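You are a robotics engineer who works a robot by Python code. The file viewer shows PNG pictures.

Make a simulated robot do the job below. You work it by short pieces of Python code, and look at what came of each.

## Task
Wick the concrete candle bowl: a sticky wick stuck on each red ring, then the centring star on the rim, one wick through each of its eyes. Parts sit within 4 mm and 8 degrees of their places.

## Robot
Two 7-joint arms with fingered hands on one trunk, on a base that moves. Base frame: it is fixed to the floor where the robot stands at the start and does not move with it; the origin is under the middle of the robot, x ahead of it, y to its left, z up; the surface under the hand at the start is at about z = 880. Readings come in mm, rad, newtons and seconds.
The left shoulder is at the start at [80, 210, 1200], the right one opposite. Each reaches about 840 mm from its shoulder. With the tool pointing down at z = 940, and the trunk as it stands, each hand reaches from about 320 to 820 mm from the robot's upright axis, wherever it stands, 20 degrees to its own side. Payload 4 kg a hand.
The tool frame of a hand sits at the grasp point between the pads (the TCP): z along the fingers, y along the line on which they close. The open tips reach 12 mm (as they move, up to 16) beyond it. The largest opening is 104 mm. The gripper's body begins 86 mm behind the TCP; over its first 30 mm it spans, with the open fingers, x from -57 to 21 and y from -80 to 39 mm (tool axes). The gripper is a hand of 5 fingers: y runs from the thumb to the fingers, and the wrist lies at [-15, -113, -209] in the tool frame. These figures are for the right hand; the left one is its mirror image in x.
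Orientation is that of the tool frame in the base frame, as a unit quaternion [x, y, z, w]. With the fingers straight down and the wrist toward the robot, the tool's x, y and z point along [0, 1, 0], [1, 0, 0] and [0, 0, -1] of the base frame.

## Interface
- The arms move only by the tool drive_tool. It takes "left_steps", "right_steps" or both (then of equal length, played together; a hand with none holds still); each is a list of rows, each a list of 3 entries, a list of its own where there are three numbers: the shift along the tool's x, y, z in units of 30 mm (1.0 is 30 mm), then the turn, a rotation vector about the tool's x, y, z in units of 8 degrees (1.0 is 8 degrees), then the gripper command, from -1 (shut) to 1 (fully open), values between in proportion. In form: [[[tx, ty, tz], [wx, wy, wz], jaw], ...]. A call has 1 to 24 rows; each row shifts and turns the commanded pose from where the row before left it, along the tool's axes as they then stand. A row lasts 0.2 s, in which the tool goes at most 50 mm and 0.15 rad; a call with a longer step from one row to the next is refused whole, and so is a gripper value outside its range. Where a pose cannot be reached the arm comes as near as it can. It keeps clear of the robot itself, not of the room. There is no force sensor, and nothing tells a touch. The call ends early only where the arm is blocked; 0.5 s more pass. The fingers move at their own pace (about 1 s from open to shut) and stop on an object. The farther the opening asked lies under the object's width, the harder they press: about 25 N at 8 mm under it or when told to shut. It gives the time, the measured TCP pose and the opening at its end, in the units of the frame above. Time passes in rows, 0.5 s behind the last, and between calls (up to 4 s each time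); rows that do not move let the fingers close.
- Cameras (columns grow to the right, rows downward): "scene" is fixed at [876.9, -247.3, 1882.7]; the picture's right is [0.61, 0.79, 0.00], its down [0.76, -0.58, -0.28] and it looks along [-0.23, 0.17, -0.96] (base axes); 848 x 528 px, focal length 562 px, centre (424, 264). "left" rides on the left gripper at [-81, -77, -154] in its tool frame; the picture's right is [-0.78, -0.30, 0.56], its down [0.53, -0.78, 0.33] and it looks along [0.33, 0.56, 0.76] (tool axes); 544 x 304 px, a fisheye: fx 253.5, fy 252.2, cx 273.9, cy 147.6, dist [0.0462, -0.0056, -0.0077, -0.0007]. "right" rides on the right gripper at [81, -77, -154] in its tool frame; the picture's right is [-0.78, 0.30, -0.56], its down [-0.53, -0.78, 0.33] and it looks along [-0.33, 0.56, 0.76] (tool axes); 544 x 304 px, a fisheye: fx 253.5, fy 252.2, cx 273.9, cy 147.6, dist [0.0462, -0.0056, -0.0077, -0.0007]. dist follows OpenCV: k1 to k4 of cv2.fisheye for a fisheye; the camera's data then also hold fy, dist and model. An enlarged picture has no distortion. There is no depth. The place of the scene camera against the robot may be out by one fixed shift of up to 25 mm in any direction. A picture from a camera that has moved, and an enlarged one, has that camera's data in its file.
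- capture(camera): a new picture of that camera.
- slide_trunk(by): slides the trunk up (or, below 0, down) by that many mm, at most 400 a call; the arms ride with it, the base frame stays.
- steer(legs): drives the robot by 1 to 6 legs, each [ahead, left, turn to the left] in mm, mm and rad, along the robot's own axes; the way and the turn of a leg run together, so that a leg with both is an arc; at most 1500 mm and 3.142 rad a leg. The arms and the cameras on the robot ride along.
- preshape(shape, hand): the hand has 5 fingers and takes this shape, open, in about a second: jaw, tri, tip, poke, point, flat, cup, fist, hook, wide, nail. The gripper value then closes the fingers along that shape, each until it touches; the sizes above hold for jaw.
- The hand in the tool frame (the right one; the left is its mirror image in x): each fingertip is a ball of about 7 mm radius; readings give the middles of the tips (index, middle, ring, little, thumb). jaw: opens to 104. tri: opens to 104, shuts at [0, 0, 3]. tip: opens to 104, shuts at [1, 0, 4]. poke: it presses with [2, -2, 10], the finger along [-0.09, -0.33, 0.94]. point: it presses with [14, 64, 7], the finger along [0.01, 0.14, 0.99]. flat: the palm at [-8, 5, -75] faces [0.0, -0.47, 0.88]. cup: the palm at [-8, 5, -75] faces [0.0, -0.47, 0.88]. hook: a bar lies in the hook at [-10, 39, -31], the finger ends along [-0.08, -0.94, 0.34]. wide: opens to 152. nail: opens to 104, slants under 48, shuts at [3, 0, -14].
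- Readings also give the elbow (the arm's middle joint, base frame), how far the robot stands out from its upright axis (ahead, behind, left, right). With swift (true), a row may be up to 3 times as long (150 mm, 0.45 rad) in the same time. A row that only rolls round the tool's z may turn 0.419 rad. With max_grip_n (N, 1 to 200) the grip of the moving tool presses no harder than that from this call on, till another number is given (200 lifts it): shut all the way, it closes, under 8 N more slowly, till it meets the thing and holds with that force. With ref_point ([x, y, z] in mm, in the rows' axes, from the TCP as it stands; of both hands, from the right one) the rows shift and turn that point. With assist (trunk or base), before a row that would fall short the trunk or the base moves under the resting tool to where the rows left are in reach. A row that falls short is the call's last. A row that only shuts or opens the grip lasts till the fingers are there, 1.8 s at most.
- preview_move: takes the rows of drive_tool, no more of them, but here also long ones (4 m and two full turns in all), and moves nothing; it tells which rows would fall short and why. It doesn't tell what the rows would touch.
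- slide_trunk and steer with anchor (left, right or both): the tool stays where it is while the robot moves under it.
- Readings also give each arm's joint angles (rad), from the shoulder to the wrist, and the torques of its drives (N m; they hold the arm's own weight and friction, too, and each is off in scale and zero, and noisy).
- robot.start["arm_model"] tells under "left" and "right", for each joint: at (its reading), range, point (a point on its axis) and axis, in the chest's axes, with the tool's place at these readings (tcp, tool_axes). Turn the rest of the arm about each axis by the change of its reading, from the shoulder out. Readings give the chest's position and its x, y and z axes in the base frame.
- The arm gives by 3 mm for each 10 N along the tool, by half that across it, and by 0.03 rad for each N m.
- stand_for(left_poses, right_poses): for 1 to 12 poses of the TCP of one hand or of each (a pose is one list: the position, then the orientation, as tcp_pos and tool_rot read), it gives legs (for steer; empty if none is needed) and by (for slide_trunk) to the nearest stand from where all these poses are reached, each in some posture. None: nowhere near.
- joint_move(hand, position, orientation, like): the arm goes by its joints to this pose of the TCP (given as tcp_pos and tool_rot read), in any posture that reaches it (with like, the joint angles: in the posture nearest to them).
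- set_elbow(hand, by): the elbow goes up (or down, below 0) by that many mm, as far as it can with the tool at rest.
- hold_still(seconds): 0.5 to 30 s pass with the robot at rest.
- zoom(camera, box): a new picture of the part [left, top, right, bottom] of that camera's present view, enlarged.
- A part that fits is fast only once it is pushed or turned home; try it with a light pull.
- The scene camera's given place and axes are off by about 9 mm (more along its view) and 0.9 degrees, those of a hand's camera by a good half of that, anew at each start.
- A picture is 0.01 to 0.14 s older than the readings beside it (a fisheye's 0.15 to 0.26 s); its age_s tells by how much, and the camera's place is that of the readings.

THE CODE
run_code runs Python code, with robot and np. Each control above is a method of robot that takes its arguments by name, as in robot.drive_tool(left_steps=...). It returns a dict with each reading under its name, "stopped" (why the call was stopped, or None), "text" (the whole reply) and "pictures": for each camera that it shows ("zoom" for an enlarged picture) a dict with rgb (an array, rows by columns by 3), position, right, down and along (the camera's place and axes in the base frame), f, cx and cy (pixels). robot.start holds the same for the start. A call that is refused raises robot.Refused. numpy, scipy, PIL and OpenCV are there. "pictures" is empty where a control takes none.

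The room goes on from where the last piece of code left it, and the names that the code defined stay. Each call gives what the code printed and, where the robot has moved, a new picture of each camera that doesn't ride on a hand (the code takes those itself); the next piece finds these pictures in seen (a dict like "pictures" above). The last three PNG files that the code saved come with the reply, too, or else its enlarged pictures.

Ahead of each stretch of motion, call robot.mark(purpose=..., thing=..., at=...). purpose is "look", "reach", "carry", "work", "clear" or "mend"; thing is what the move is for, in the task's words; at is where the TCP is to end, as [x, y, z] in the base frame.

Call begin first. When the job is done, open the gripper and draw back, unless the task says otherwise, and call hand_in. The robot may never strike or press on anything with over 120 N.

Request:
begin()

```text
The code runs in /workdir/runs/start0.
time_s: 0.0
left_tcp_pos: [456.0, 105.6, 1140.0]
left_tool_rot: [0.707, 0.707, 0.0, -0.001]
left_opening: 103.4
left_shape: jaw
left_fingertips: [[-6.3, 58.1, 3.2], [10.9, 58.6, 4.1], [27.9, 60.3, -0.6], [42.7, 57.7, -19.4], [-0.2, -59.3, 1.5]]
left_joint angles: [-0.916, 1.302, 0.642, 1.918, -1.054, -2.014, -0.513]
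left_joint torques: [0.09, 11.14, -3.15, 0.33, 0.5, 0.68, -0.07]
left_elbow: [242.4, -23.1, 1102.5]
right_tcp_pos: [474.6, -355.2, 1213.2]
right_tool_rot: [0.707, 0.708, 0.001, 0.0]
right_opening: 103.7
right_shape: jaw
right_fingertips: [[5.1, 57.9, 2.7], [-11.4, 59.1, 3.8], [-28.0, 59.3, 0.0], [-42.4, 56.3, -18.8], [-0.3, -58.8, 2.3]]
right_joint angles: [0.97, 1.51, -0.527, 1.593, 1.138, -2.014, 0.291]
right_joint torques: [0.24, 9.92, 1.94, 1.12, -0.28, 1.1, 0.09]
right_elbow: [239.9, -462.8, 1166.5]
trunk travel left (down, up): [-575.0, 265.0]
robot x, y, heading: [-3.7, -2.8, 0.001]
stands out: [551.0, 270.0, 299.0, 535.0]
chest position: [2.7, -1.7, 1200.2]
chest axes: [[1.0, 0.0, -0.0025], [0.0, 1.0, 0.0015], [0.0025, -0.0015, 1.0]]
at 0 s; pictures: scene
```

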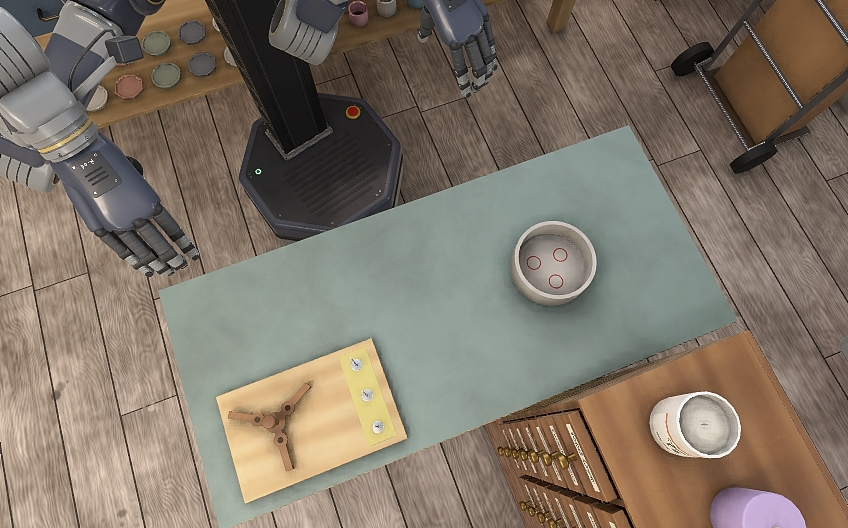

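```python
import numpy as np, cv2
from PIL import Image
print(robot.start.keys())
print(robot.start['arm_model'])
print({k:v for k,v in robot.start['pictures']['scene'].items() if k!='rgb'})
def save(p,name): Image.fromarray(p['rgb']).save(name)
Z={}
for n,b in dict(bowl=[490,210,630,320],wicks=[310,340,440,450],star=[205,370,335,480]).items():
    r=robot.zoom(camera='scene',box=b); Z[n]=r['pictures']['zoom']; save(Z[n],n+'.png')
    print({k:v for k,v in Z[n].items() if k!='rgb'},Z[n]['rgb'].shape)
```

```text
dict_keys(['stopped', 'text', 'time_s', 'left_tcp_pos', 'left_tool_rot', 'left_opening', 'left_shape', 'left_fingertips', 'left_joint angles', 'left_joint torques', 'left_elbow', 'right_tcp_pos', 'right_tool_rot', 'right_opening', 'right_shape', 'right_fingertips', 'right_joint angles', 'right_joint torques', 'right_elbow', 'trunk travel left (down, up)', 'robot x, y, heading', 'stands out', 'chest position', 'chest axes', 'pictures', 'arm_model'])
{'left': {'at': [-0.91647, 1.30236, 0.64228, 1.91742, -1.05348, -2.01394, -0.51365], 'range': [[-1.8675, 1.8675], [-1.15192, 2.16421], [-2.56563, 2.56563], [0.03491, 2.56563], [-2.86234, 2.86234], [-2.00713, 2.00713], [-3.00197, 3.00197]], 'point': [[76.9, 211.9, 70.0], [77.0, 211.8, 0.0], [129.9, 142.9, -23.7], [241.2, -21.8, -94.3], [261.3, 34.1, -16.2], [336.2, 125.0, 150.3], [378.6, 124.8, 94.6]], 'axis': [[-0.0025, 0.0015, 1.0], [-0.7934, -0.6087, -0.001], [-0.5875, 0.7654, 0.2626], [-0.5401, -0.6126, 0.5772], [-0.3672, -0.4455, -0.8165], [0.3911, -0.8704, 0.299], [-0.6049, 0.0017, 0.7963]], 'slides': [False, False, False, False, False, False, False], 'tcp': [450.5, 109.5, -58.4], 'tool_axes': [[0.0002, 1.0, -0.002], [1.0, -0.0002, 0.0039], [0.0039, -0.002, -1.0]]}, 'right': {'at': [0.97075, 1.50971, -0.52726, 1.59366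, 1.13795, -2.01411, 0.29095], 'range': [[-1.8675, 1.8675], [-1.15192, 2.16421], [-2.56563, 2.56563], [0.03491, 2.56563], [-2.86234, 2.86234], [-2.00713, 2.00713], [-3.00197, 3.00197]], 'point': [[76.9, -208.1, 70.6], [77.0, -208.2, 0.6], [127.8, -282.3, -4.6], [237.3, -460.2, -34.2], [267.1, -418.8, 49.6], [354.8, -365.6, 225.9], [397.1, -365.7, 170.2]], 'axis': [[0.0025, -0.0015, -1.0], [-0.8253, -0.5647, -0.0012], [0.5638, -0.8238, -0.0584], [-0.6971, -0.5126, 0.5012], [0.4298, 0.2607, 0.8645], [0.2285, -0.9577, 0.1752], [0.6047, -0.0014, -0.7964]], 'slides': [False, False, False, False, False, False, False], 'tcp': [469.0, -351.0, 17.1], 'tool_axes': [[0.0, 1.0, -0.0018], [1.0, 0.0, 0.0036], [0.0036, -0.0018, -1.0]]}}
{'position': array([ 876.9, -247.3, 1882.7]), 'right': array([0.607 , 0.7947, 0.    ]), 'down': array([ 0.7622, -0.5822, -0.2832]), 'along': array([-0.2251,  0.1719, -0.9591]), 'f': 561.6, 'cx': 424.0, 'cy': 264.0, 'age_s': 0.032}
{'position': array([ 876.9, -247.3, 1882.7]), 'right': array([0.607 , 0.7947, 0.    ]), 'down': array([ 0.7622, -0.5822, -0.2832]), 'along': array([-0.2251,  0.1719, -0.9591]), 'f': 2695.6, 'cx': -228.8, 'cy': 259.2, 'age_s': 0.032} (528, 848, 3)
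{'position': array([ 876.9, -247.3, 1882.7]), 'right': array([0.607 , 0.7947, 0.    ]), 'down': array([ 0.7622, -0.5822, -0.2832]), 'along': array([-0.2251,  0.1719, -0.9591]), 'f': 2695.6, 'cx': 659.2, 'cy': -364.8, 'age_s': 0.032} (528, 848, 3)
{'position': array([ 876.9, -247.3, 1882.7]), 'right': array([0.607 , 0.7947, 0.    ]), 'down': array([ 0.7622, -0.5822, -0.2832]), 'along': array([-0.2251,  0.1719, -0.9591]), 'f': 2695.6, 'cx': 1163.2, 'cy': -508.8, 'age_s': 0.032} (528, 848, 3)
at 0 s; pictures: bowl.png, wicks.png, star.png
```

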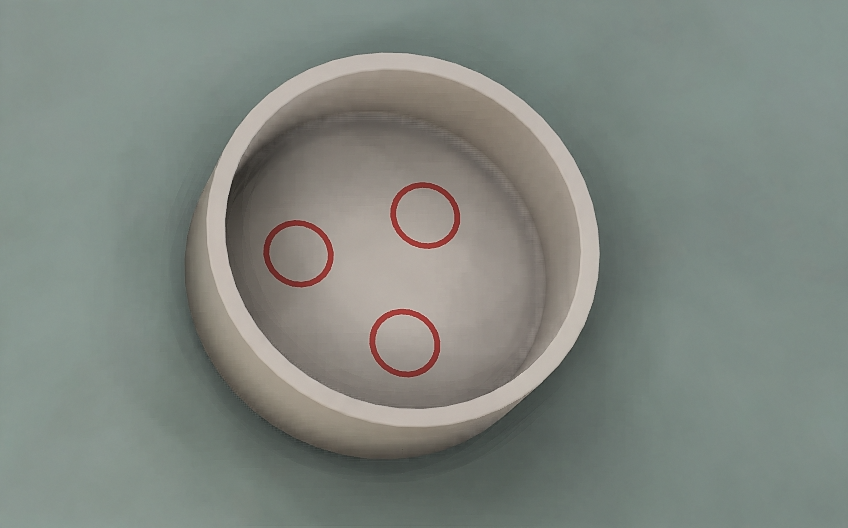

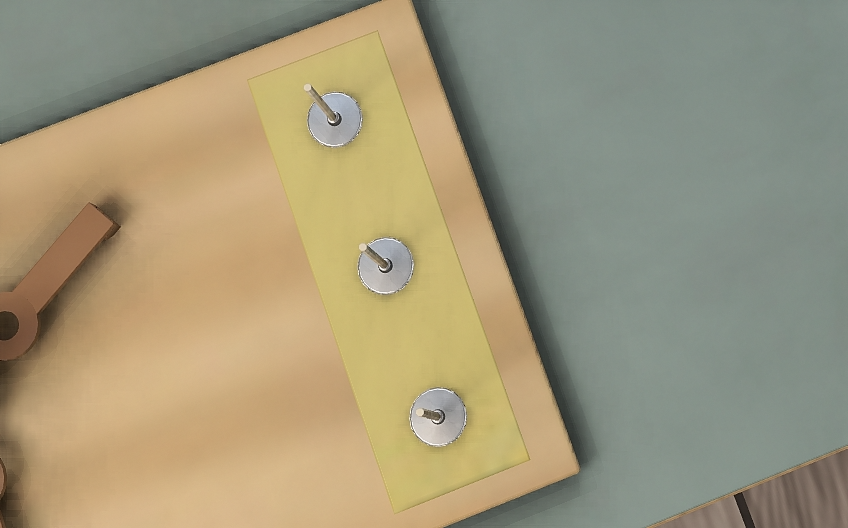

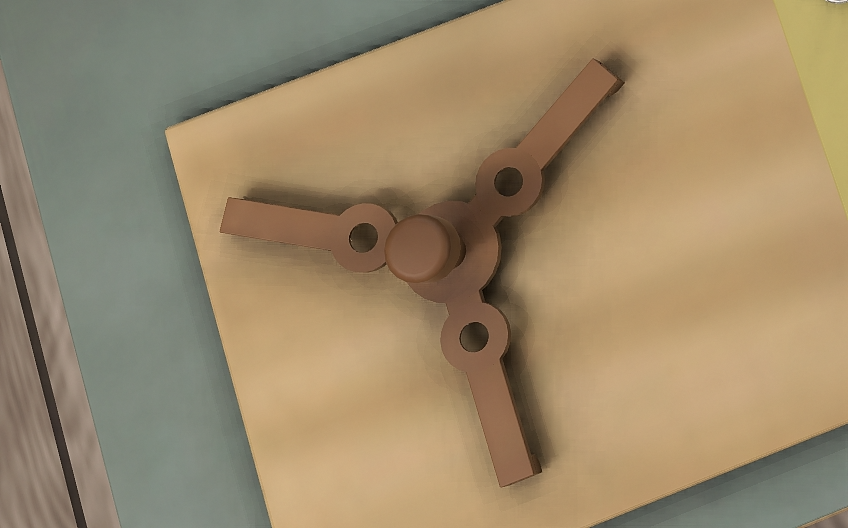

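```python
def ray(p,u,v):
    if p.get('dist') is not None and len(p.get('dist'))>0 and p.get('model','fisheye')=='fisheye':
        K=np.array([[p['f'],0,p['cx']],[0,p.get('fy',p['f']),p['cy']],[0,0,1.]])
        x,y=cv2.fisheye.undistortPoints(np.array([[[u,v]]],float),K,np.array(p['dist'],float))[0,0]
    else:
        x=(u-p['cx'])/p['f']; y=(v-p['cy'])/p.get('fy',p['f'])
    d=np.array(p['right'])*x+np.array(p['down'])*y+np.array(p['along'])
    return np.array(p['position'],float),d/np.linalg.norm(d)
def onz(p,u,v,z):
    o,d=ray(p,u,v); return o+d*(z-o[2])/d[2]
np.set_printoptions(precision=2,suppress=True,linewidth=160)
for uv in [(298,253),(425,215),(405,343)]: print('ring',onz(Z['bowl'],*uv,890))
for uv in [(334,119),(386,265),(438,416)]: print('wick',onz(Z['wicks'],*uv,892))
for uv in [(363,237),(508,181),(474,336),(225,215),(608,71),(519,481)]: print('star',onz(Z['star'],*uv,905))
S=robot.start['pictures']['scene']
for uv in [(160,291),(628,126),(738,322),(222,527)]: print('table',onz(S,*uv,880))
H0={}
for c in ['left','right']:
    r=robot.capture(camera=c); H0[c]=r['pictures'][c]; save(H0[c],c+'.png'); print({k:v for k,v in H0[c].items() if k!='rgb'})
```

```text
ring [764.81  92.99 890.  ]
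ring [782.9  141.89 890.  ]
ring [816.71 102.08 890.  ]
wick [ 718.44 -275.22  892.  ]
wick [ 772.02 -290.46  892.  ]
wick [ 825.39 -306.25  892.  ]
star [ 693.69 -459.42  905.  ]
star [ 708.58 -408.66  905.  ]
star [ 744.95 -446.74  905.  ]
star [ 658.05 -493.84  905.  ]
star [ 698.44 -359.45  905.  ]
star [ 793.86 -460.48  905.  ]
table [ 388.5  -484.05  880.  ]
table [660.58 433.15 880.  ]
table [1072.7   316.88  880.  ]
table [ 797.46 -602.37  880.  ]
{'position': array([ 379.2,   24.1, 1295. ]), 'right': array([-0.3 , -0.78, -0.56]), 'down': array([-0.78,  0.53, -0.33]), 'along': array([ 0.56,  0.33, -0.76]), 'f': 253.5, 'cx': 273.9, 'cy': 147.6, 'fy': 252.2, 'dist': array([ 0.05, -0.01, -0.01, -0.  ]), 'model': 'fisheye', 'age_s': 0.162}
{'position': array([ 398.3, -273.9, 1367.4]), 'right': array([ 0.3 , -0.78,  0.56]), 'down': array([-0.78, -0.53, -0.33]), 'along': array([ 0.56, -0.33, -0.76]), 'f': 253.5, 'cx': 273.9, 'cy': 147.6, 'fy': 252.2, 'dist': array([ 0.05, -0.01, -0.01, -0.  ]), 'model': 'fisheye', 'age_s': 0.223}
at 0 s; pictures: left.png, right.png
```

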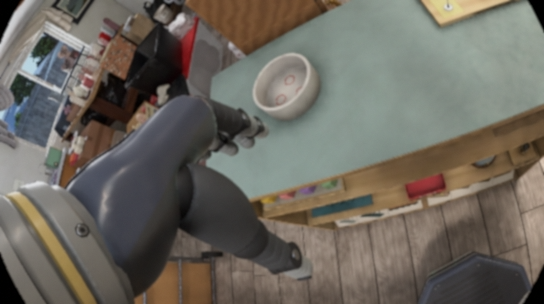

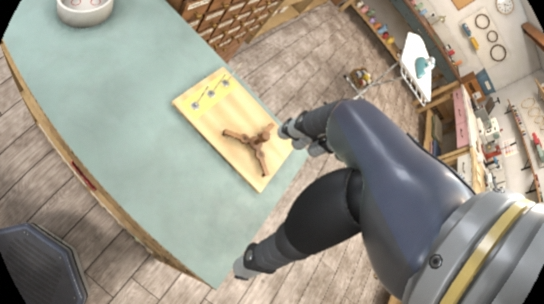

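```python
for n,c,b in [('Lbowl','left',[245,45,330,125]),('Rwicks','right',[175,62,245,122]),('Rstar','right',[212,115,292,185])]:
    r=robot.zoom(camera=c,box=b); Z[n]=r['pictures']['zoom']; save(Z[n],n+'.png')
    print({k:v for k,v in Z[n].items() if k!='rgb'},Z[n]['rgb'].shape)
```

```text
{'position': array([ 379.2,   24.1, 1295. ]), 'right': array([-0.3 , -0.78, -0.56]), 'down': array([-0.78,  0.53, -0.33]), 'along': array([ 0.56,  0.33, -0.76]), 'f': 1528.4, 'cx': 183.4, 'cy': 672.0, 'age_s': 0.162} (544, 544, 3)
{'position': array([ 398.3, -273.9, 1367.4]), 'right': array([ 0.3 , -0.78,  0.56]), 'down': array([-0.78, -0.53, -0.33]), 'along': array([ 0.56, -0.33, -0.76]), 'f': 1764.7, 'cx': 746.2, 'cy': 687.1, 'age_s': 0.223} (544, 544, 3)
{'position': array([ 398.3, -273.9, 1367.4]), 'right': array([ 0.3 , -0.78,  0.56]), 'down': array([-0.78, -0.53, -0.33]), 'along': array([ 0.56, -0.33, -0.76]), 'f': 1688.5, 'cx': 422.3, 'cy': 255.1, 'age_s': 0.223} (544, 544, 3)
at 0 s; pictures: Lbowl.png, Rwicks.png, Rstar.png
```

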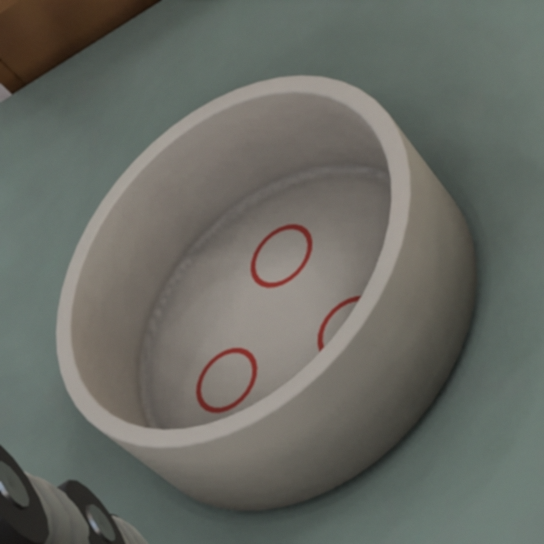

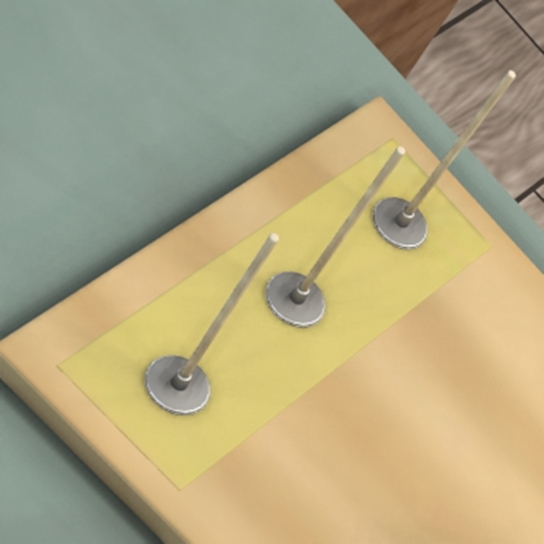

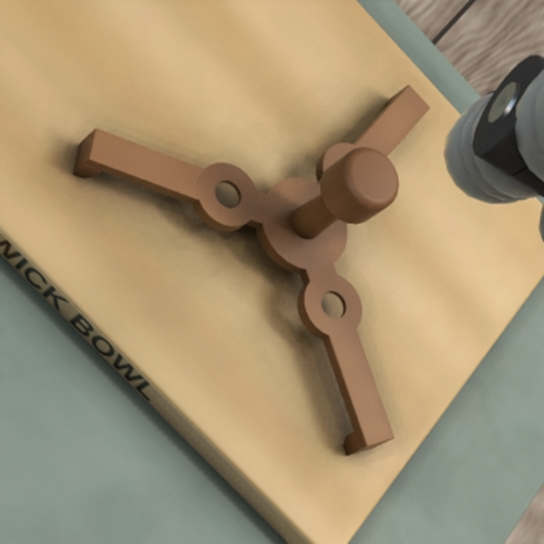

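```python
def tri(obs):
    A=np.zeros((3,3));b=np.zeros(3);R=[]
    for p,u,v in obs:
        o,d=ray(p,u,v); M=np.eye(3)-np.outer(d,d); A+=M;b+=M@o;R.append((o,M))
    x=np.linalg.solve(A,b); return x,[round(float(np.linalg.norm(M@(x-o))),1) for o,M in R]
W=Z['wicks'];RW=Z['Rwicks']
for a,b in [((334,119),(178,384)),((386,265),(296,298)),((438,416),(400,222)),((308,88),(274,237)),((363,247),(400,150)),((420,412),(512,74))]:
    print('wick',*tri([(W,*a),(RW,*b)]))
for a,b in [((508,181),(228,193)),((363,237),(333,304)),((418,247),(371,175)),((608,71),(92,146)),((225,215),(380,442)),((519,481),(419,96))]:
    print('star',*tri([(Z['star'],*a),(Z['Rstar'],*b)]))
for a,b in [((405,343),(281,256)),((425,215),(227,380))]:
    print('ring',*tri([(Z['bowl'],*a),(Z['Lbowl'],*b)]))
print(tri([(W,580,469),(RW,381,96)]))
```

```text
wick [ 718.26 -272.71  891.51] [2.5, 2.5]
wick [ 771.91 -287.63  891.49] [2.8, 2.8]
wick [ 825.35 -302.77  891.51] [3.5, 3.5]
wick [ 718.18 -271.69  976.09] [2.1, 2.1]
wick [ 771.63 -286.73  976.23] [2.7, 2.7]
wick [ 825.27 -302.04  976.71] [3.1, 3.1]
star [ 709.49 -405.03  907.22] [3.2, 3.2]
star [ 695.09 -455.19  907.89] [3.6, 3.6]
star [ 716.82 -433.4   950.97] [3.2, 3.2]
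star [ 698.24 -357.45  902.69] [2.3, 2.3]
star [ 659.66 -489.75  907.37] [3.5, 3.5]
star [ 794.67 -456.43  906.04] [3.8, 3.8]
ring [816.29 105.27 882.23] [0.4, 0.4]
ring [782.12 145.63 881.53] [0.4, 0.4]
(array([ 869.98, -274.08,  889.28]), [3.2, 3.2])
at 0 s; pictures: none, as the robot has not moved
```

```python
from scipy.spatial.transform import Rotation as Rot
from scipy.optimize import least_squares
def proj(p,X):
    X=np.atleast_2d(X)-np.array(p['position'],float)
    x=X@np.array(p['right']);y=X@np.array(p['down']);z=X@np.array(p['along'])
    if p.get('model')=='fisheye':
        r=np.hypot(x,y);th=np.arctan2(r,z);k=p['dist'];td=th*(1+k[0]*th**2+k[1]*th**4+k[2]*th**6+k[3]*th**8)
        return np.c_[p['cx']+p['f']*td*x/r,p['cy']+p['fy']*td*y/r]
    return np.c_[p['cx']+p['f']*x/z,p['cy']+p.get('fy',p['f'])*y/z]
ob=[(Z['bowl'],[(400,53),(207,225),(599,255),(420,426),(300,78),(530,98),(260,359),(545,376)]),(Z['Lbowl'],[(303,76),(57,330),(410,190),(160,447),(150,147),(330,365)])]
def res(q):
    return np.concatenate([[np.linalg.norm(onz(p,*uv,q[2])[:2]-q[:2])-q[3] for uv in L] for p,L in ob])
s=least_squares(res,[788,113,940,70]);print('rim',s.x,s.fun)
for uv in [(241,178),(275,232),(296,240),(395,206),(403,150),(366,98),(255,122)]: print('base',onz(S,*uv,200))
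AM=robot.start['arm_model']
def fk(hand,q):
    m=AM[hand];T=np.eye(4);pts=[]
    for i in range(7):
        a=np.array(m['axis'][i]);p=np.array(m['point'][i]);pts.append((T@np.r_[p,1])[:3])
        R=Rot.from_rotvec(a/np.linalg.norm(a)*(q[i]-m['at'][i])).as_matrix();M=np.eye(4);M[:3,:3]=R;M[:3,3]=p-R@p;T=T@M
    return (T@np.r_[m['tcp'],1])[:3],T[:3,:3]@np.array(m['tool_axes']).T,pts
def Rdown(yaw):
    return Rot.from_euler('z',yaw,degrees=True).as_matrix()@np.array([[0,1,0],[1,0,0],[0,0,-1.]]).T
def ik(hand,P,R,q0=None):
    m=AM[hand];rg=np.array(m['range']);q0=np.clip(m['at'] if q0 is None else q0,rg[:,0]+.01,rg[:,1]-.01);mid=rg.mean(1);hw=(rg[:,1]-rg[:,0])/2
    def f(q):
        p,r,_=fk(hand,q);return np.r_[p-P,200*Rot.from_matrix(r@R.T).as_rotvec(),1.0*((q-mid)/hw)**3]
    s=least_squares(f,q0,bounds=(rg[:,0],rg[:,1]));return s.x,np.linalg.norm(s.fun[:6]),fk(hand,s.x)[2][3]
for st in [(190,160,1200),(190,160,1300)]:
  print(st)
  for nm,P,yaw in [('bowl',(788,113,965),0),('bowl',(788,113,965),30),('bowl up',(788,113,1060),0),('bowl up',(788,113,1060),30),('w1',(718,-273,965),0),('w1',(718,-273,965),-30),('w3',(825,-303,965),0),('w3',(825,-303,965),-30),('w1up',(718,-273,1060),-20),('star',(717,-435,945),0),('star',(717,-435,945),-30)]:
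    print(nm,yaw,*ik('right',np.array(P)-st,Rdown(yaw)))
```

```text
rim [787.48 116.   926.56  72.89] [-0.68 -0.09 -0.67 -0.48 -1.67  1.57  0.14 -0.8   0.77  0.29  0.42  0.42  0.17  0.62]
base [-114.66 -243.45  200.  ]
base [ 110.33 -257.6   200.  ]
base [ 173.22 -219.49  200.  ]
base [270.38  98.32 200.  ]
base [125.67 238.63 200.  ]
base [-109.36  256.16  200.  ]
base [-261.63  -95.69  200.  ]
(190, 160, 1200)
bowl 0 [ 0.35  1.36 -1.42  1.4   0.78 -1.35  1.05] 0.0012464928061678632 [ 345.97 -326.05  -64.16]
bowl 30 [ 0.44  1.26 -1.27  1.36  0.99 -1.17  0.33] 0.0006064886831984532 [ 325.98 -345.85  -96.81]
bowl up 0 [ 0.33  1.57 -1.33  1.37  0.98 -1.46  1.  ] 0.001984339436243371 [ 354.68 -323.58   -2.3 ]
bowl up 30 [ 0.41  1.47 -1.19  1.34  1.17 -1.3   0.34] 0.0012015044435595321 [ 342.23 -345.27  -35.36]
w1 0 [ 1.25  1.07 -1.07  1.49  1.   -1.32 -0.02] 0.0009403318647480026 [ 141.2  -460.1  -150.48]
w1 -30 [ 1.26  1.25 -1.35  1.59  0.79 -1.33  0.79] 0.0009564997743389368 [ 145.99 -484.01  -97.23]
w3 0 [ 0.92  1.24 -0.97  0.91  1.05 -1.17 -0.19] 0.0005054082426686308 [ 234.16 -441.24 -106.21]
w3 -30 [ 0.9   1.26 -1.11  1.05  0.73 -1.23  0.56] 0.0006569420248144581 [ 238.55 -441.28  -99.35]
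w1up -20 [ 1.26  1.45 -1.19  1.55  1.08 -1.4   0.56] 0.001147540756998051 [ 151.39 -496.3   -42.6 ]
star 0 [ 1.15  1.13 -0.7   0.88  1.02 -1.3  -0.61] 0.0008165780876506988 [ 173.16 -455.92 -140.08]
star -30 [ 1.02  0.96 -0.45  1.11  0.43 -1.35 -0.05] 0.000993495312607128 [ 194.12 -412.83 -186.  ]
(190, 160, 1300)
bowl 0 [ 0.31  1.   -1.29  1.31  0.44 -1.26  0.95] 0.000862797410529431 [ 309.49 -303.32 -164.71]
bowl 30 [ 0.4   0.96 -1.18  1.28  0.75 -1.07  0.2 ] 0.00034829552650740846 [ 291.74 -319.81 -177.88]
bowl up 0 [ 0.35  1.35 -1.42  1.4   0.77 -1.34  1.05] 0.0012195206852155932 [ 345.12 -325.74  -68.14]
bowl up 30 [ 0.44  1.24 -1.27  1.36  0.98 -1.17  0.33] 0.0005861080189597268 [ 324.8  -345.31 -100.51]
w1 0 [ 1.01  0.64 -0.61  1.4   0.6  -1.32 -0.36] 0.0009440879952528075 [ 156.17 -355.97 -249.02]
w1 -30 [-0.29  0.91  1.32  1.51 -0.54 -1.18 -0.59] 0.0006024337434826928 [ 296.58 -122.88 -186.3 ]
w3 0 [ 0.84  1.02 -0.79  0.81  0.86 -1.04 -0.34] 0.00031777783878467983 [ 233.14 -403.38 -166.55]
w3 -30 [ 0.79  0.96 -0.81  0.95  0.4  -1.1   0.42] 0.000394883318843478 [ 235.43 -387.75 -181.27]
w1up -20 [ 1.26  1.12 -1.21  1.57  0.8  -1.32  0.49] 0.0009699322266120891 [ 140.94 -468.54 -135.54]
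star 0 [ 0.98  0.93 -0.29  0.75  0.7  -1.21 -0.85] 0.0006875635655933591 [ 200.77 -402.71 -192.42]
star -30 [ 0.34  0.97  1.02  1.   -0.38 -1.11 -0.71] 0.0004196734215456943 [ 310.78 -273.35 -176.97]
at 0 s; pictures: none, as the robot has not moved
```

```python
robot.mark(purpose='reach',thing='wick',at=[695,-150,1213])
r=robot.steer(legs=[[168,112,0.17]])
print(r['text'])
```

```text
time_s: 2.2
left_tcp_pos: [590.3, 307.0, 1140.5]
left_tool_rot: [0.645, 0.764, -0.001, -0.001]
left_opening: 103.4
left_shape: jaw
left_fingertips: [[-6.3, 58.1, 3.2], [10.9, 58.6, 4.1], [27.9, 60.3, -0.6], [42.7, 57.7, -19.4], [-0.2, -59.3, 1.5]]
left_joint angles: [-0.918, 1.302, 0.641, 1.918, -1.056, -2.016, -0.513]
left_joint torques: [-0.1, 10.77, -3.48, 0.68, 0.36, 0.59, -0.01]
left_elbow: [400.7, 144.2, 1104.2]
right_tcp_pos: [685.9, -143.8, 1213.5]
right_tool_rot: [0.645, 0.764, 0.0, -0.002]
right_opening: 103.9
right_shape: jaw
right_fingertips: [[5.1, 57.9, 2.7], [-11.4, 59.1, 3.8], [-28.0, 59.3, 0.0], [-42.4, 56.3, -18.8], [-0.3, -58.8, 2.3]]
right_joint angles: [0.972, 1.51, -0.525, 1.593, 1.14, -2.016, 0.291]
right_joint torques: [0.73, 9.5, 2.17, 1.33, -0.26, 0.97, 0.01]
right_elbow: [471.0, -288.7, 1163.8]
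trunk travel left (down, up): [-575.0, 265.0]
robot x, y, heading: [160.6, 129.5, 0.171]
stands out: [551.0, 270.0, 299.0, 535.0]
chest position: [162.1, 125.0, 1199.3]
chest axes: [[0.9857, 0.1687, -0.0026], [-0.1686, 0.9857, 0.0012], [0.0028, -0.0008, 1.0]]
at 2 s; pictures: scene
```

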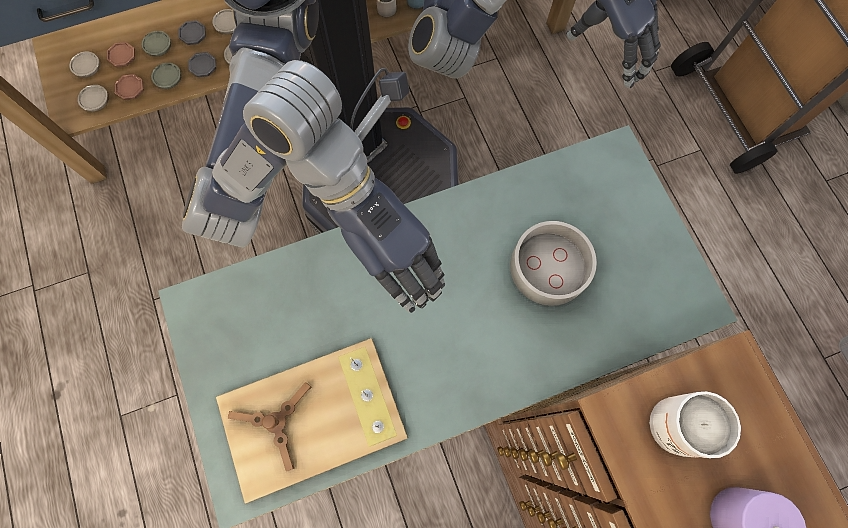

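```python
robot.mark(purpose='reach',thing='wick',at=[686,-144,1213])
r=robot.preshape(shape='tip',hand='right'); last=r
print({k:r[k] for k in r if k.startswith('right')})
r=robot.capture(camera='right'); print(r.keys()); P1=r['pictures']['right']
Image.fromarray(P1['rgb']).resize((1088,608),Image.LANCZOS).save('a.png')
print({k:v for k,v in P1.items() if k!='rgb'})
np.set_printoptions(precision=4)
print(P1['right'],P1['down'],P1['along'],P1['dist'],repr(last['right_tool_rot']),repr(last['right_tcp_pos']))
np.set_printoptions(precision=2)
r=robot.capture(camera='left'); PL1=r['pictures']['left']
Image.fromarray(PL1['rgb']).resize((1088,608),Image.LANCZOS).save('b.png')
```

```text
{'right_tcp_pos': [685.7, -144.3, 1213.3], 'right_tool_rot': [0.645, 0.764, 0.0, -0.002], 'right_opening': 103.1, 'right_shape': 'tip', 'right_fingertips': [[0.5, 58.4, 2.8], [-8.9, -4.5, -45.9], [-25.0, -6.8, -53.4], [-37.0, -9.7, -57.0], [-0.3, -58.8, 2.3]], 'right_joint angles': [0.97, 1.51, -0.527, 1.593, 1.14, -2.016, 0.291], 'right_joint torques': [0.62, 10.18, 1.67, 0.62, -0.34, 1.06, -0.01], 'right_elbow': [471.0, -288.7, 1163.8]}
dict_keys(['stopped', 'text', 'taken', 'pictures'])
{'position': array([ 598.1,  -76.3, 1367.9]), 'right': array([ 0.42, -0.72,  0.56]), 'down': array([-0.68, -0.66, -0.33]), 'along': array([ 0.6 , -0.23, -0.76]), 'f': 253.5, 'cx': 273.9, 'cy': 147.6, 'fy': 252.2, 'dist': array([ 0.05, -0.01, -0.01, -0.  ]), 'model': 'fisheye', 'age_s': 0.221}
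[ 0.4242 -0.7156  0.555 ] [-0.6753 -0.6583 -0.3327] [ 0.6034 -0.2335 -0.7624] [ 0.0462 -0.0056 -0.0077 -0.0007] [0.645, 0.764, 0.0, -0.002] [685.7, -144.3, 1213.3]
at 3 s; pictures: scene, a.png, b.png
```

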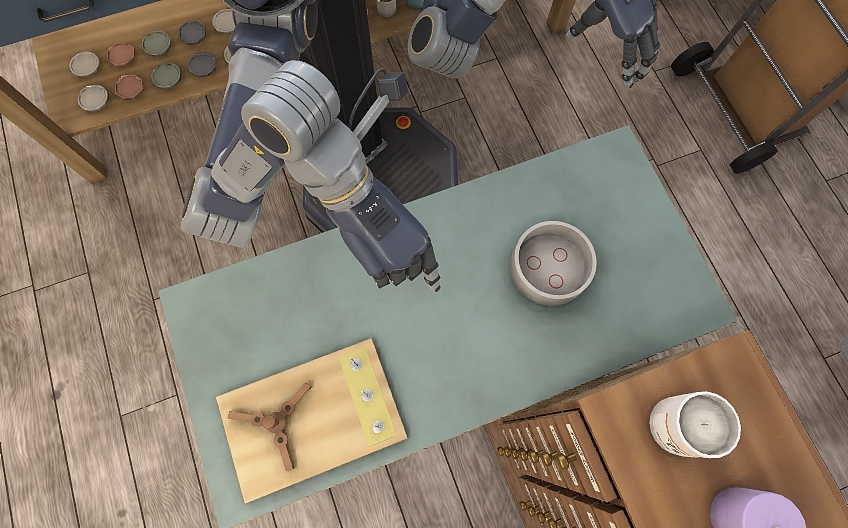

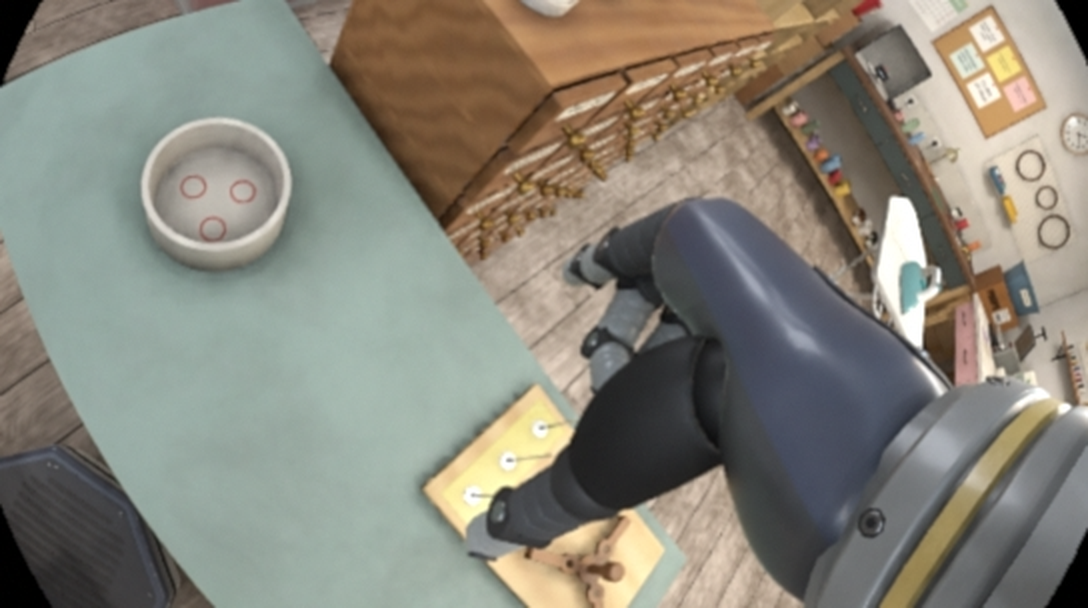

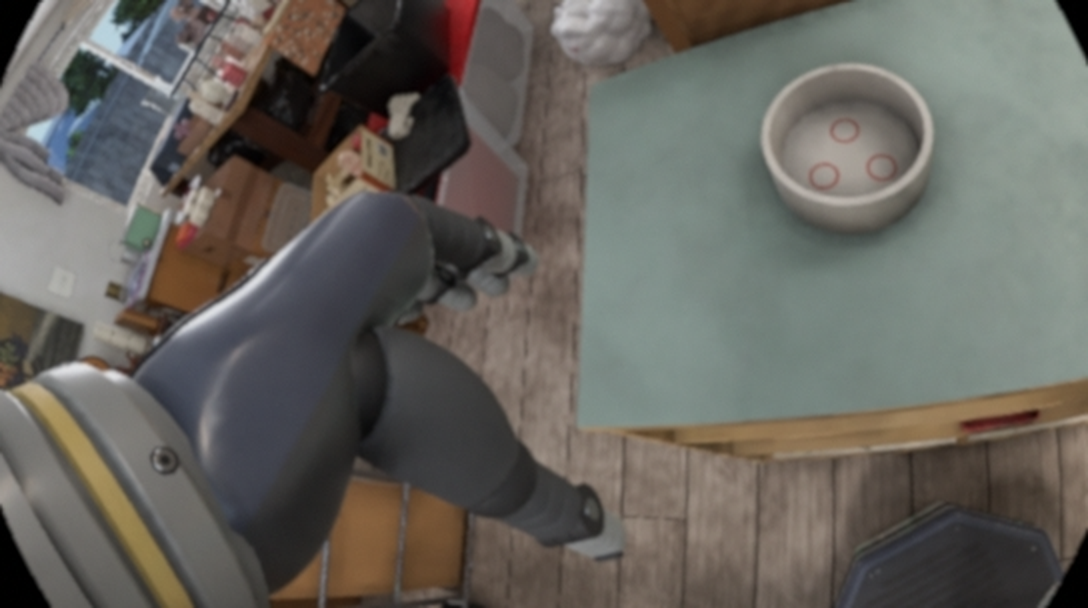

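```python
def zat(cam,X,half,name=None,full=None):
    full=full or robot.capture(camera=cam)['pictures'][cam]
    u,v=proj(full,X)[0]; h,w=full['rgb'].shape[:2]
    b=[int(max(0,u-half)),int(max(0,v-half)),int(min(w,u+half)),int(min(h,v+half))]
    p=robot.zoom(camera=cam,box=b)['pictures']['zoom']
    if name: Z[name]=p
    return p
def sheet(ps,fn,cols=2,scale=1):
    ims=[p['rgb'] if isinstance(p,dict) else p for p in ps];h=max(i.shape[0] for i in ims);w=max(i.shape[1] for i in ims)
    rows=(len(ims)+cols-1)//cols;o=np.zeros((rows*h,cols*w,3),np.uint8)
    for k,i in enumerate(ims): o[k//cols*h:k//cols*h+i.shape[0],k%cols*w:k%cols*w+i.shape[1]]=i
    im=Image.fromarray(o)
    if scale!=1: im=im.resize((int(im.width*scale),int(im.height*scale)),Image.LANCZOS)
    im.save(fn)
def pose(r,hand='right'): return np.array(r[hand+'_tcp_pos'],float),Rot.from_quat(r[hand+'_tool_rot']).as_matrix()
p,R=pose(last)
a=zat('right',[788,115,905],42,'R1bowl',P1); b=zat('right',[760,-287,910],42,'R1wicks',P1); c=zat('left',[788,115,905],48,'L1bowl',PL1)
d=zat('right',[717,-435,915],42,'R1star',P1)
ft=np.array(last['right_fingertips'])
e=zat('right',p+R@ft[0],25,'R1index',P1); f=zat('right',p+R@ft[4],25,'R1thumb',P1)
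sheet([a,c],'a.png'); sheet([b,d],'b.png')
ims=[]
for q,t in [(e,ft[0]),(f,ft[4])]:
    im=q['rgb'].copy(); uv=proj(q,p+R@t)[0]; dist=(p+R@t-q['position'])@q['along']
    cv2.circle(im,tuple(int(x) for x in uv),int(7*q['f']/dist),(255,0,0),1); cv2.drawMarker(im,tuple(int(x) for x in uv),(255,0,0)); ims.append(im); print(uv,dist,q['f'])
sheet(ims,'c.png')
```

```text
[274.1  280.94] 221.13093105646067 2029.4
[282.75 262.56] 155.66075155845863 2029.4
at 3 s; pictures: a.png, b.png, c.png
```

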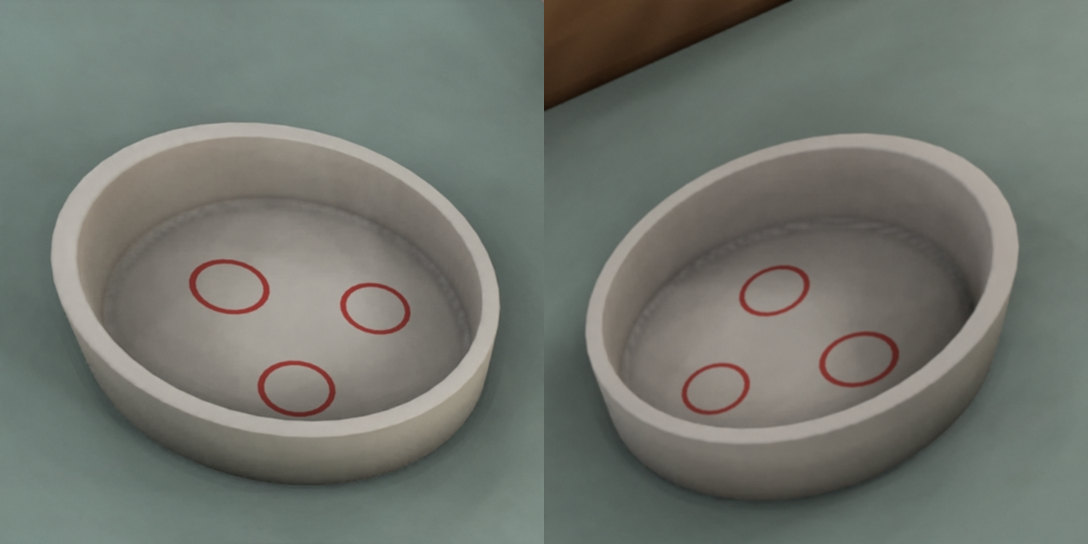

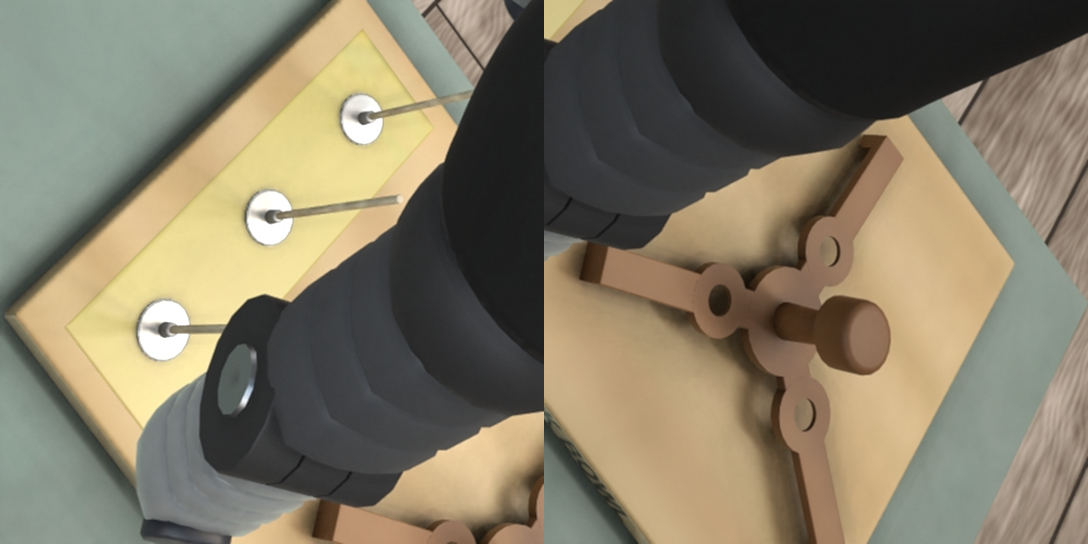

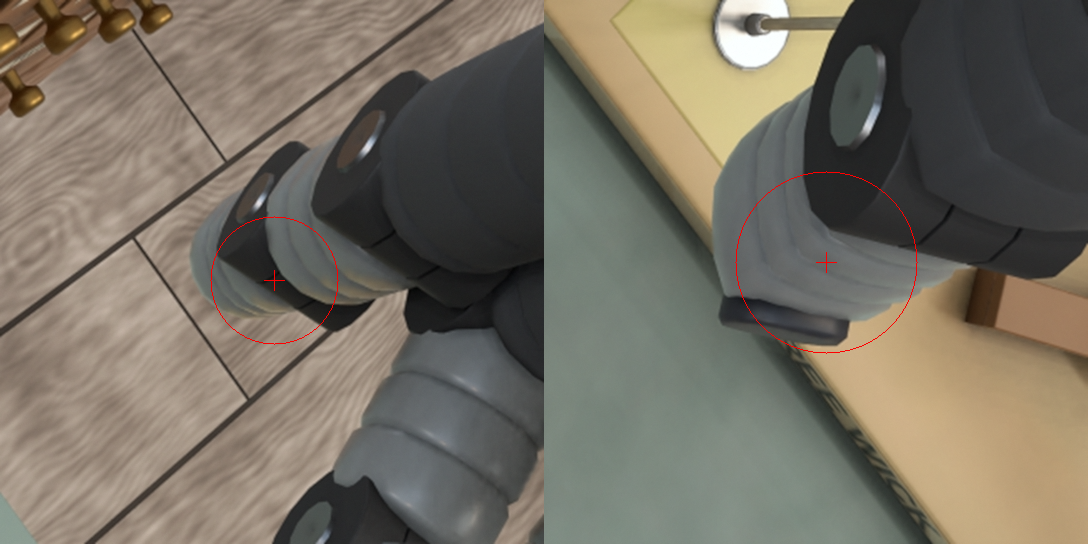

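```python
def ringcentres(p,z=883):
    im=p['rgb'].astype(float);red=im[...,0]-0.5*(im[...,1]+im[...,2])
    m=((red>35)&(im[...,0]>1.5*im[...,1])&(im[...,1]<im[...,2]*1.35+5)).astype(np.uint8)
    n,lab,st,_=cv2.connectedComponentsWithStats(m);out=[]
    for k in range(1,n):
        if st[k,4]<150: continue
        vs,us=np.nonzero(lab==k);x=(us+.5-p['cx'])/p['f'];y=(vs+.5-p['cy'])/p['f']
        d=np.outer(x,p['right'])+np.outer(y,p['down'])+p['along'];X=p['position']+d*((z-p['position'][2])/d[:,2])[:,None]
        A=np.c_[2*X[:,:2],np.ones(len(X))];s=np.linalg.lstsq(A,(X[:,:2]**2).sum(1),rcond=None)[0];rad=np.sqrt(s[2]+s[0]**2+s[1]**2)
        if 9<rad<15: out.append((np.r_[s[:2],z],rad,proj(p,np.r_[s[:2],z])[0],int(st[k,4])))
    return out
RN={'rA':(765,96),'rB':(782,145),'rC':(816,105)}
OBS=[] # (picture name, camera, pose id, point, u, v, sigma px)
def addrings(name,cam,pid):
    for X,rad,uv,n in ringcentres(Z[name]):
        k=min(RN,key=lambda k:np.linalg.norm(np.array(RN[k])-X[:2]));print(name,k,X,round(rad,2),n)
        OBS.append((name,cam,pid,k,uv[0],uv[1],1.0))
addrings('bowl','scene','s');addrings('Lbowl','left','L0');addrings('R1bowl','right','R1');addrings('L1bowl','left','L1')
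def add(name,cam,pid,d,sig=1.5):
    for k,uv in d.items(): OBS.append((name,cam,pid,k,uv[0],uv[1],sig))
add('wicks','scene','s',dict(b1=(334.5,119),b2=(386,265.5),b3=(438,416.5),t1=(308,88),t2=(363,247),t3=(420,412),y1=(248,80),y2=(378,31),y3=(530,460),y4=(395,513)))
add('Rwicks','right','R0',dict(b1=(178,384),b2=(296,298),b3=(400,222),t1=(274,237),t2=(400,150),t3=(512,74),y1=(180,490),y2=(58,367),y3=(391,138),y4=(490,244)))
add('R1wicks','right','R1',dict(b1=(164,329.5),b2=(270,217),b3=(362,118.5),t2=(400,199.5),y2=(66,327),y3=(363,29),y4=(432,127)))
add('star','scene','s',dict(e1=(508.5,181.5),e2=(363.5,237),e3=(474,336.5),k=(418,247)))
add('Rstar','right','R0',dict(e1=(228,193),e2=(333,304),k=(371,175)))
add('R1star','right','R1',dict(e1=(176,299),e2=(261,414),e3=(285,250),k=(323,339)),2)
def corrected(p,c,e=np.zeros(6)):
    B=np.array([p['right'],p['down'],p['along']]).T
    q=dict(p);B2=Rot.from_rotvec(e[3:]).as_matrix()@B@Rot.from_rotvec(c[3:]).as_matrix()
    q['position']=np.array(p['position'])+B@c[:3]+e[:3];q['right'],q['down'],q['along']=B2.T;return q
PT={};CAL={}
def BA(verbose=True,extra=None):
    global PT,CAL,PE
    pts=sorted({o[3] for o in OBS});pids=sorted({o[2] for o in OBS});cams=['scene','left','right']
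    x0=[]
    for k in pts:
        x0+=list(PT[k] if k in PT else tri([(Z[o[0]],o[4],o[5]) for o in OBS if o[3]==k])[0])
    n=len(x0);x0=np.r_[x0,np.zeros(6*3+6*len(pids))]
    groups={}
    for o in OBS: groups.setdefault((o[0],o[1],o[2]),[]).append(o)
    def un(x): return {k:x[3*i:3*i+3] for i,k in enumerate(pts)},{c:x[n+6*i:n+6*i+6] for i,c in enumerate(cams)},{c:x[n+18+6*i:n+24+6*i] for i,c in enumerate(pids)}
    def f(x):
        P,C,E=un(x);r=[]
        for (nm,c,pid),L in groups.items():
            q=corrected(Z[nm],C[c],E[pid]);uv=proj(q,np.array([P[o[3]] for o in L]))
            r.append(((uv-np.array([o[4:6] for o in L]))/np.array([o[6] for o in L])[:,None]).ravel())
        r.append(C['scene']/np.array([15,15,15,.012,.012,.012]))
        for c in cams[1:]: r.append(C[c]/np.array([3,3,3,.006,.006,.006]))
        for k in pids: r.append(E[k]/np.array([.4,.4,.4,.002,.002,.002]))
        if extra: r.append(extra(P,C,E))
        return np.concatenate(r)
    s=least_squares(f,x0,x_scale='jac',loss='soft_l1',f_scale=2.0);PT,CAL,PE=un(s.x)
    sd=np.sqrt(np.diag(np.linalg.pinv(s.jac.T@s.jac)));SP,SC,_=un(sd)
    if verbose:
        print('cost',s.cost,len(s.fun),len(x0))
        for k in pts: print(k,PT[k],SP[k])
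        for c in cams: print(c,CAL[c][:3],np.degrees(CAL[c][3:]),'sd',SC[c][:3],np.degrees(SC[c][3:]))
        for k in pids: print(k,PE[k][:3],np.degrees(PE[k][3:]))
        i=0
        for key,L in groups.items():
            for o in L:
                if np.abs(s.fun[i:i+2]).max()>2: print('  res',o[0],o[3],s.fun[i:i+2]*o[6])
                i+=2
BA()
```

```text
bowl rB [782.44 144.6  883.  ] 12.45 1083
bowl rA [764.34  95.38 883.  ] 12.47 1094
bowl rC [816.24 104.51 883.  ] 12.46 1131
Lbowl rC [815.66 105.48 883.  ] 12.59 766
Lbowl rA [764.11  95.97 883.  ] 12.04 304
Lbowl rB [780.95 145.88 883.  ] 12.59 800
R1bowl rB [778.   149.19 883.  ] 12.46 960
R1bowl rC [812.74 109.77 883.  ] 12.48 773
R1bowl rA [760.94  99.55 883.  ] 12.46 954
L1bowl rC [811.89 103.15 883.  ] 12.57 710
L1bowl rA [759.71  93.39 883.  ] 12.58 900
L1bowl rB [777.29 143.52 883.  ] 12.58 721
cost 5.414660763000376 148 99
b1 [ 718.38 -271.9   889.48] [3.43 3.37 3.48]
b2 [ 771.87 -286.74  889.93] [3.57 3.48 3.54]
b3 [ 825.23 -301.57  890.17] [3.73 3.6  3.64]
e1 [ 710.95 -404.88  902.63] [3.64 3.68 3.69]
e2 [ 696.79 -455.44  902.56] [3.72 3.83 3.82]
e3 [ 747.56 -442.26  902.56] [3.8  3.91 4.06]
k [ 717.89 -433.4   947.38] [3.63 3.7  3.58]
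rA [758.41  96.19 887.34] [3.29 2.89 3.56]
rB [775.64 145.65 886.69] [3.38 2.91 3.66]
rC [809.77 106.04 887.06] [3.47 2.98 3.66]
t1 [ 717.91 -271.36  975.37] [3.3  3.21 3.17]
t2 [ 771.12 -286.17  975.89] [3.4  3.32 3.22]
t3 [ 824.58 -301.12  976.35] [3.6  3.45 3.37]
y1 [ 687.79 -289.38  888.02] [3.41 3.37 3.53]
y2 [ 701.17 -241.44  887.49] [3.35 3.28 3.44]
y3 [ 856.24 -284.15  888.69] [3.79 3.62 3.68]
y4 [ 842.69 -331.88  889.23] [3.83 3.71 3.73]
scene [-6.65 -1.18  7.07] [ 0.07  0.29 -0.99] sd [5.43 6.74 4.52] [0.41 0.3  0.3 ]
left [ 0.26 -0.17  1.56] [-0.13 -0.04 -0.19] sd [2.56 2.56 2.64] [0.27 0.27 0.27]
right [ 0.8   0.19 -1.5 ] [-0.28  0.03  0.14] sd [2.64 2.48 2.64] [0.24 0.27 0.21]
L0 [-0.04 -0.02 -0.04] [-0.01  0.04 -0.  ]
L1 [0.05 0.03 0.01] [ 0.01 -0.03  0.02]
R0 [0.03 0.03 0.03] [ 0.03 -0.04 -0.  ]
R1 [-0.04 -0.04 -0.  ] [-0.04  0.05 -0.02]
s [-0. -0. -0.] [ 0.01 -0.01  0.02]
at 3 s; pictures: none, as the robot has not moved
```

```python
from scipy.interpolate import CubicSpline, PchipInterpolator
from scipy.spatial.transform import Slerp
def jw(mm): return float(np.clip(mm/52-1,-1,1))
def rows_from(p0,R0,poses):
    rows=[];p=np.array(p0,float);R=R0
    for P,Rn,j in poses:
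        t=R.T@(P-p)/30;w=Rot.from_matrix(R.T@Rn).as_rotvec()/np.radians(8)
        rows.append([[float(x) for x in t],[float(x) for x in w],float(j)]);p=np.array(P,float);R=Rn
    return rows
def path(p0,R0,via,R1,j0,j1,vmax=38,n=None,rot_end=1.0,rot_start=0.0,jaw_span=(0,1)):
    pts=np.array([p0]+list(via),float);d=np.r_[0,np.cumsum(np.linalg.norm(np.diff(pts,axis=0),axis=1)+1e-6)]
    sp=PchipInterpolator(d,pts) if len(pts)>2 else (lambda s: pts[0]+np.outer(np.atleast_1d(s)/d[-1],pts[1]-pts[0]))
    ss=np.linspace(0,d[-1],400);X=sp(ss);L=np.r_[0,np.cumsum(np.linalg.norm(np.diff(X,axis=0),axis=1)+1e-9)]
    ang=np.linalg.norm(Rot.from_matrix(R0.T@R1).as_rotvec())
    if n is None: n=int(max(2,np.ceil(1.33*L[-1]/vmax),np.ceil(1.33*ang/(rot_end-rot_start)/0.13)))
    tt=np.linspace(0,1,201);v=np.minimum(1,np.minimum(tt,1-tt)/0.25+0.02);c=np.r_[0,np.cumsum((v[1:]+v[:-1])/2)];c/=c[-1]
    fr=np.interp(np.arange(1,n+1)/n,tt,c);sl=Slerp([0,1],Rot.from_matrix([R0,R1]));out=[]
    for f in fr:
        P=np.array([np.interp(f*L[-1],L,X[:,i]) for i in range(3)])
        out.append((P,sl(float(np.clip((f-rot_start)/(rot_end-rot_start),0,1))).as_matrix(),j0+(j1-j0)*float(np.clip((f-jaw_span[0])/(jaw_span[1]-jaw_span[0]),0,1))))
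    return out
CMD=dict(p=pose(last)[0],R=pose(last)[1],j=1.0)
def show(r):
    p,R=pose(r);print('t',r['time_s'],'stop',r['stopped'],'tcp',p,'cmd',CMD['p'],'rot err deg',np.degrees(Rot.from_matrix(R@CMD['R'].T).as_rotvec()),'open',r['right_opening'])
    print(' tips',r['right_fingertips'][0],r['right_fingertips'][4],'q',r['right_joint angles'],'tq',r['right_joint torques'])
def play(poses,**kw):
    global last
    rows=rows_from(CMD['p'],CMD['R'],poses)
    last=robot.drive_tool(right_steps=rows,**kw)
    CMD.update(p=np.array(poses[-1][0],float),R=poses[-1][1],j=poses[-1][2]);show(last);return last
def prev(poses): 
    r=robot.preview_move(right_steps=rows_from(CMD['p'],CMD['R'],poses));print(len(poses),r['text']);return r
tgt=[718,-271.5,1002]
ps=path(CMD['p'],CMD['R'],[[712,-250,1080],tgt],Rdown(-22),1.0,jw(30),rot_end=.9)
prev(ps)
```

```text
9 every row is in reach
right fingertips at the last pose, as now bent (base frame): [[771.0, -291.0, 1001.0], [710.0, -277.0, 1050.0], [701.0, -291.0, 1057.0], [695.0, -301.0, 1061.0], [662.0, -248.0, 1001.0]]
at 3 s; pictures: scene
```

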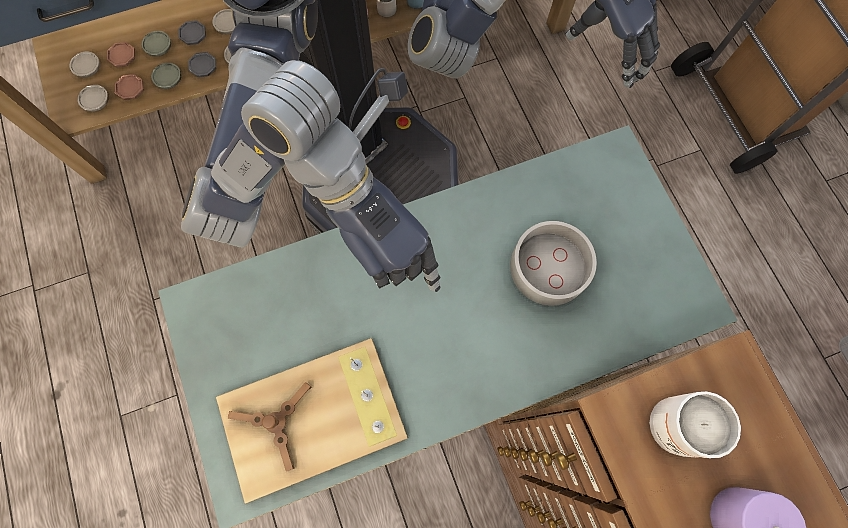

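```python
robot.mark(purpose='reach',thing='wick',at=tgt)
play(ps)
P2=robot.capture(camera='right')['pictures']['right']
Image.fromarray(P2['rgb']).resize((1088,608),Image.LANCZOS).save('a.png')
def cp(p,cam='right'): return corrected(p,CAL[cam])
def mark(p,pts,cam='right',col=(255,0,0)):
    im=p['rgb'].copy();q=cp(p,cam)
    for X in pts:
        uv=proj(q,X)[0]
        if np.all(np.abs(uv)<3000): cv2.drawMarker(im,(int(uv[0]),int(uv[1])),col,cv2.MARKER_CROSS,9,1)
    return im
a=zat('right',(PT['b1']+PT['t1'])/2,45,'R2w1',P2);b=zat('right',(PT['b2']+PT['t2']+PT['b3']+PT['t3'])/4,55,'R2w23',P2)
sheet([a,b],'b.png')
for nm in ['R2w1','R2w23']: print(nm,{k:proj(cp(Z[nm]),PT[k])[0] for k in PT if k[0] in 'bty'})
```

```text
t 6.0 stop None tcp [ 717.9 -270.8 1002.4] cmd [ 718.  -271.5 1002. ] rot err deg [-0.06  0.09  0.08] open 29.9
 tips [-0.2, 21.8, 4.4] [-0.1, -23.4, 2.0] q [1.347, 1.124, -1.052, 1.669, 0.745, -1.532, 0.539] tq [0.91, 9.15, 2.85, 2.78, -0.45, 0.79, 0.1]
R2w1 {'b1': array([196.63, 278.52]), 'b2': array([278.48,  35.65]), 'b3': array([ 346.01, -165.44]), 't1': array([408.73, 204.29]), 't2': array([488.22, -95.29]), 't3': array([ 551.45, -332.92]), 'y1': array([266.19, 442.33]), 'y2': array([ 29.74, 363.33]), 'y3': array([ 283.2 , -293.86]), 'y4': array([ 451.18, -196.77])}
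R2w23 {'b1': array([ 95.92, 630.65]), 'b2': array([166.78, 420.39]), 'b3': array([225.25, 246.29]), 't1': array([279.55, 566.39]), 't2': array([348.37, 307.02]), 't3': array([403.11, 101.29]), 'y1': array([156.15, 772.48]), 'y2': array([-48.56, 704.08]), 'y3': array([170.87, 135.11]), 'y4': array([316.3 , 219.16])}
at 6 s; pictures: scene, a.png, b.png
```

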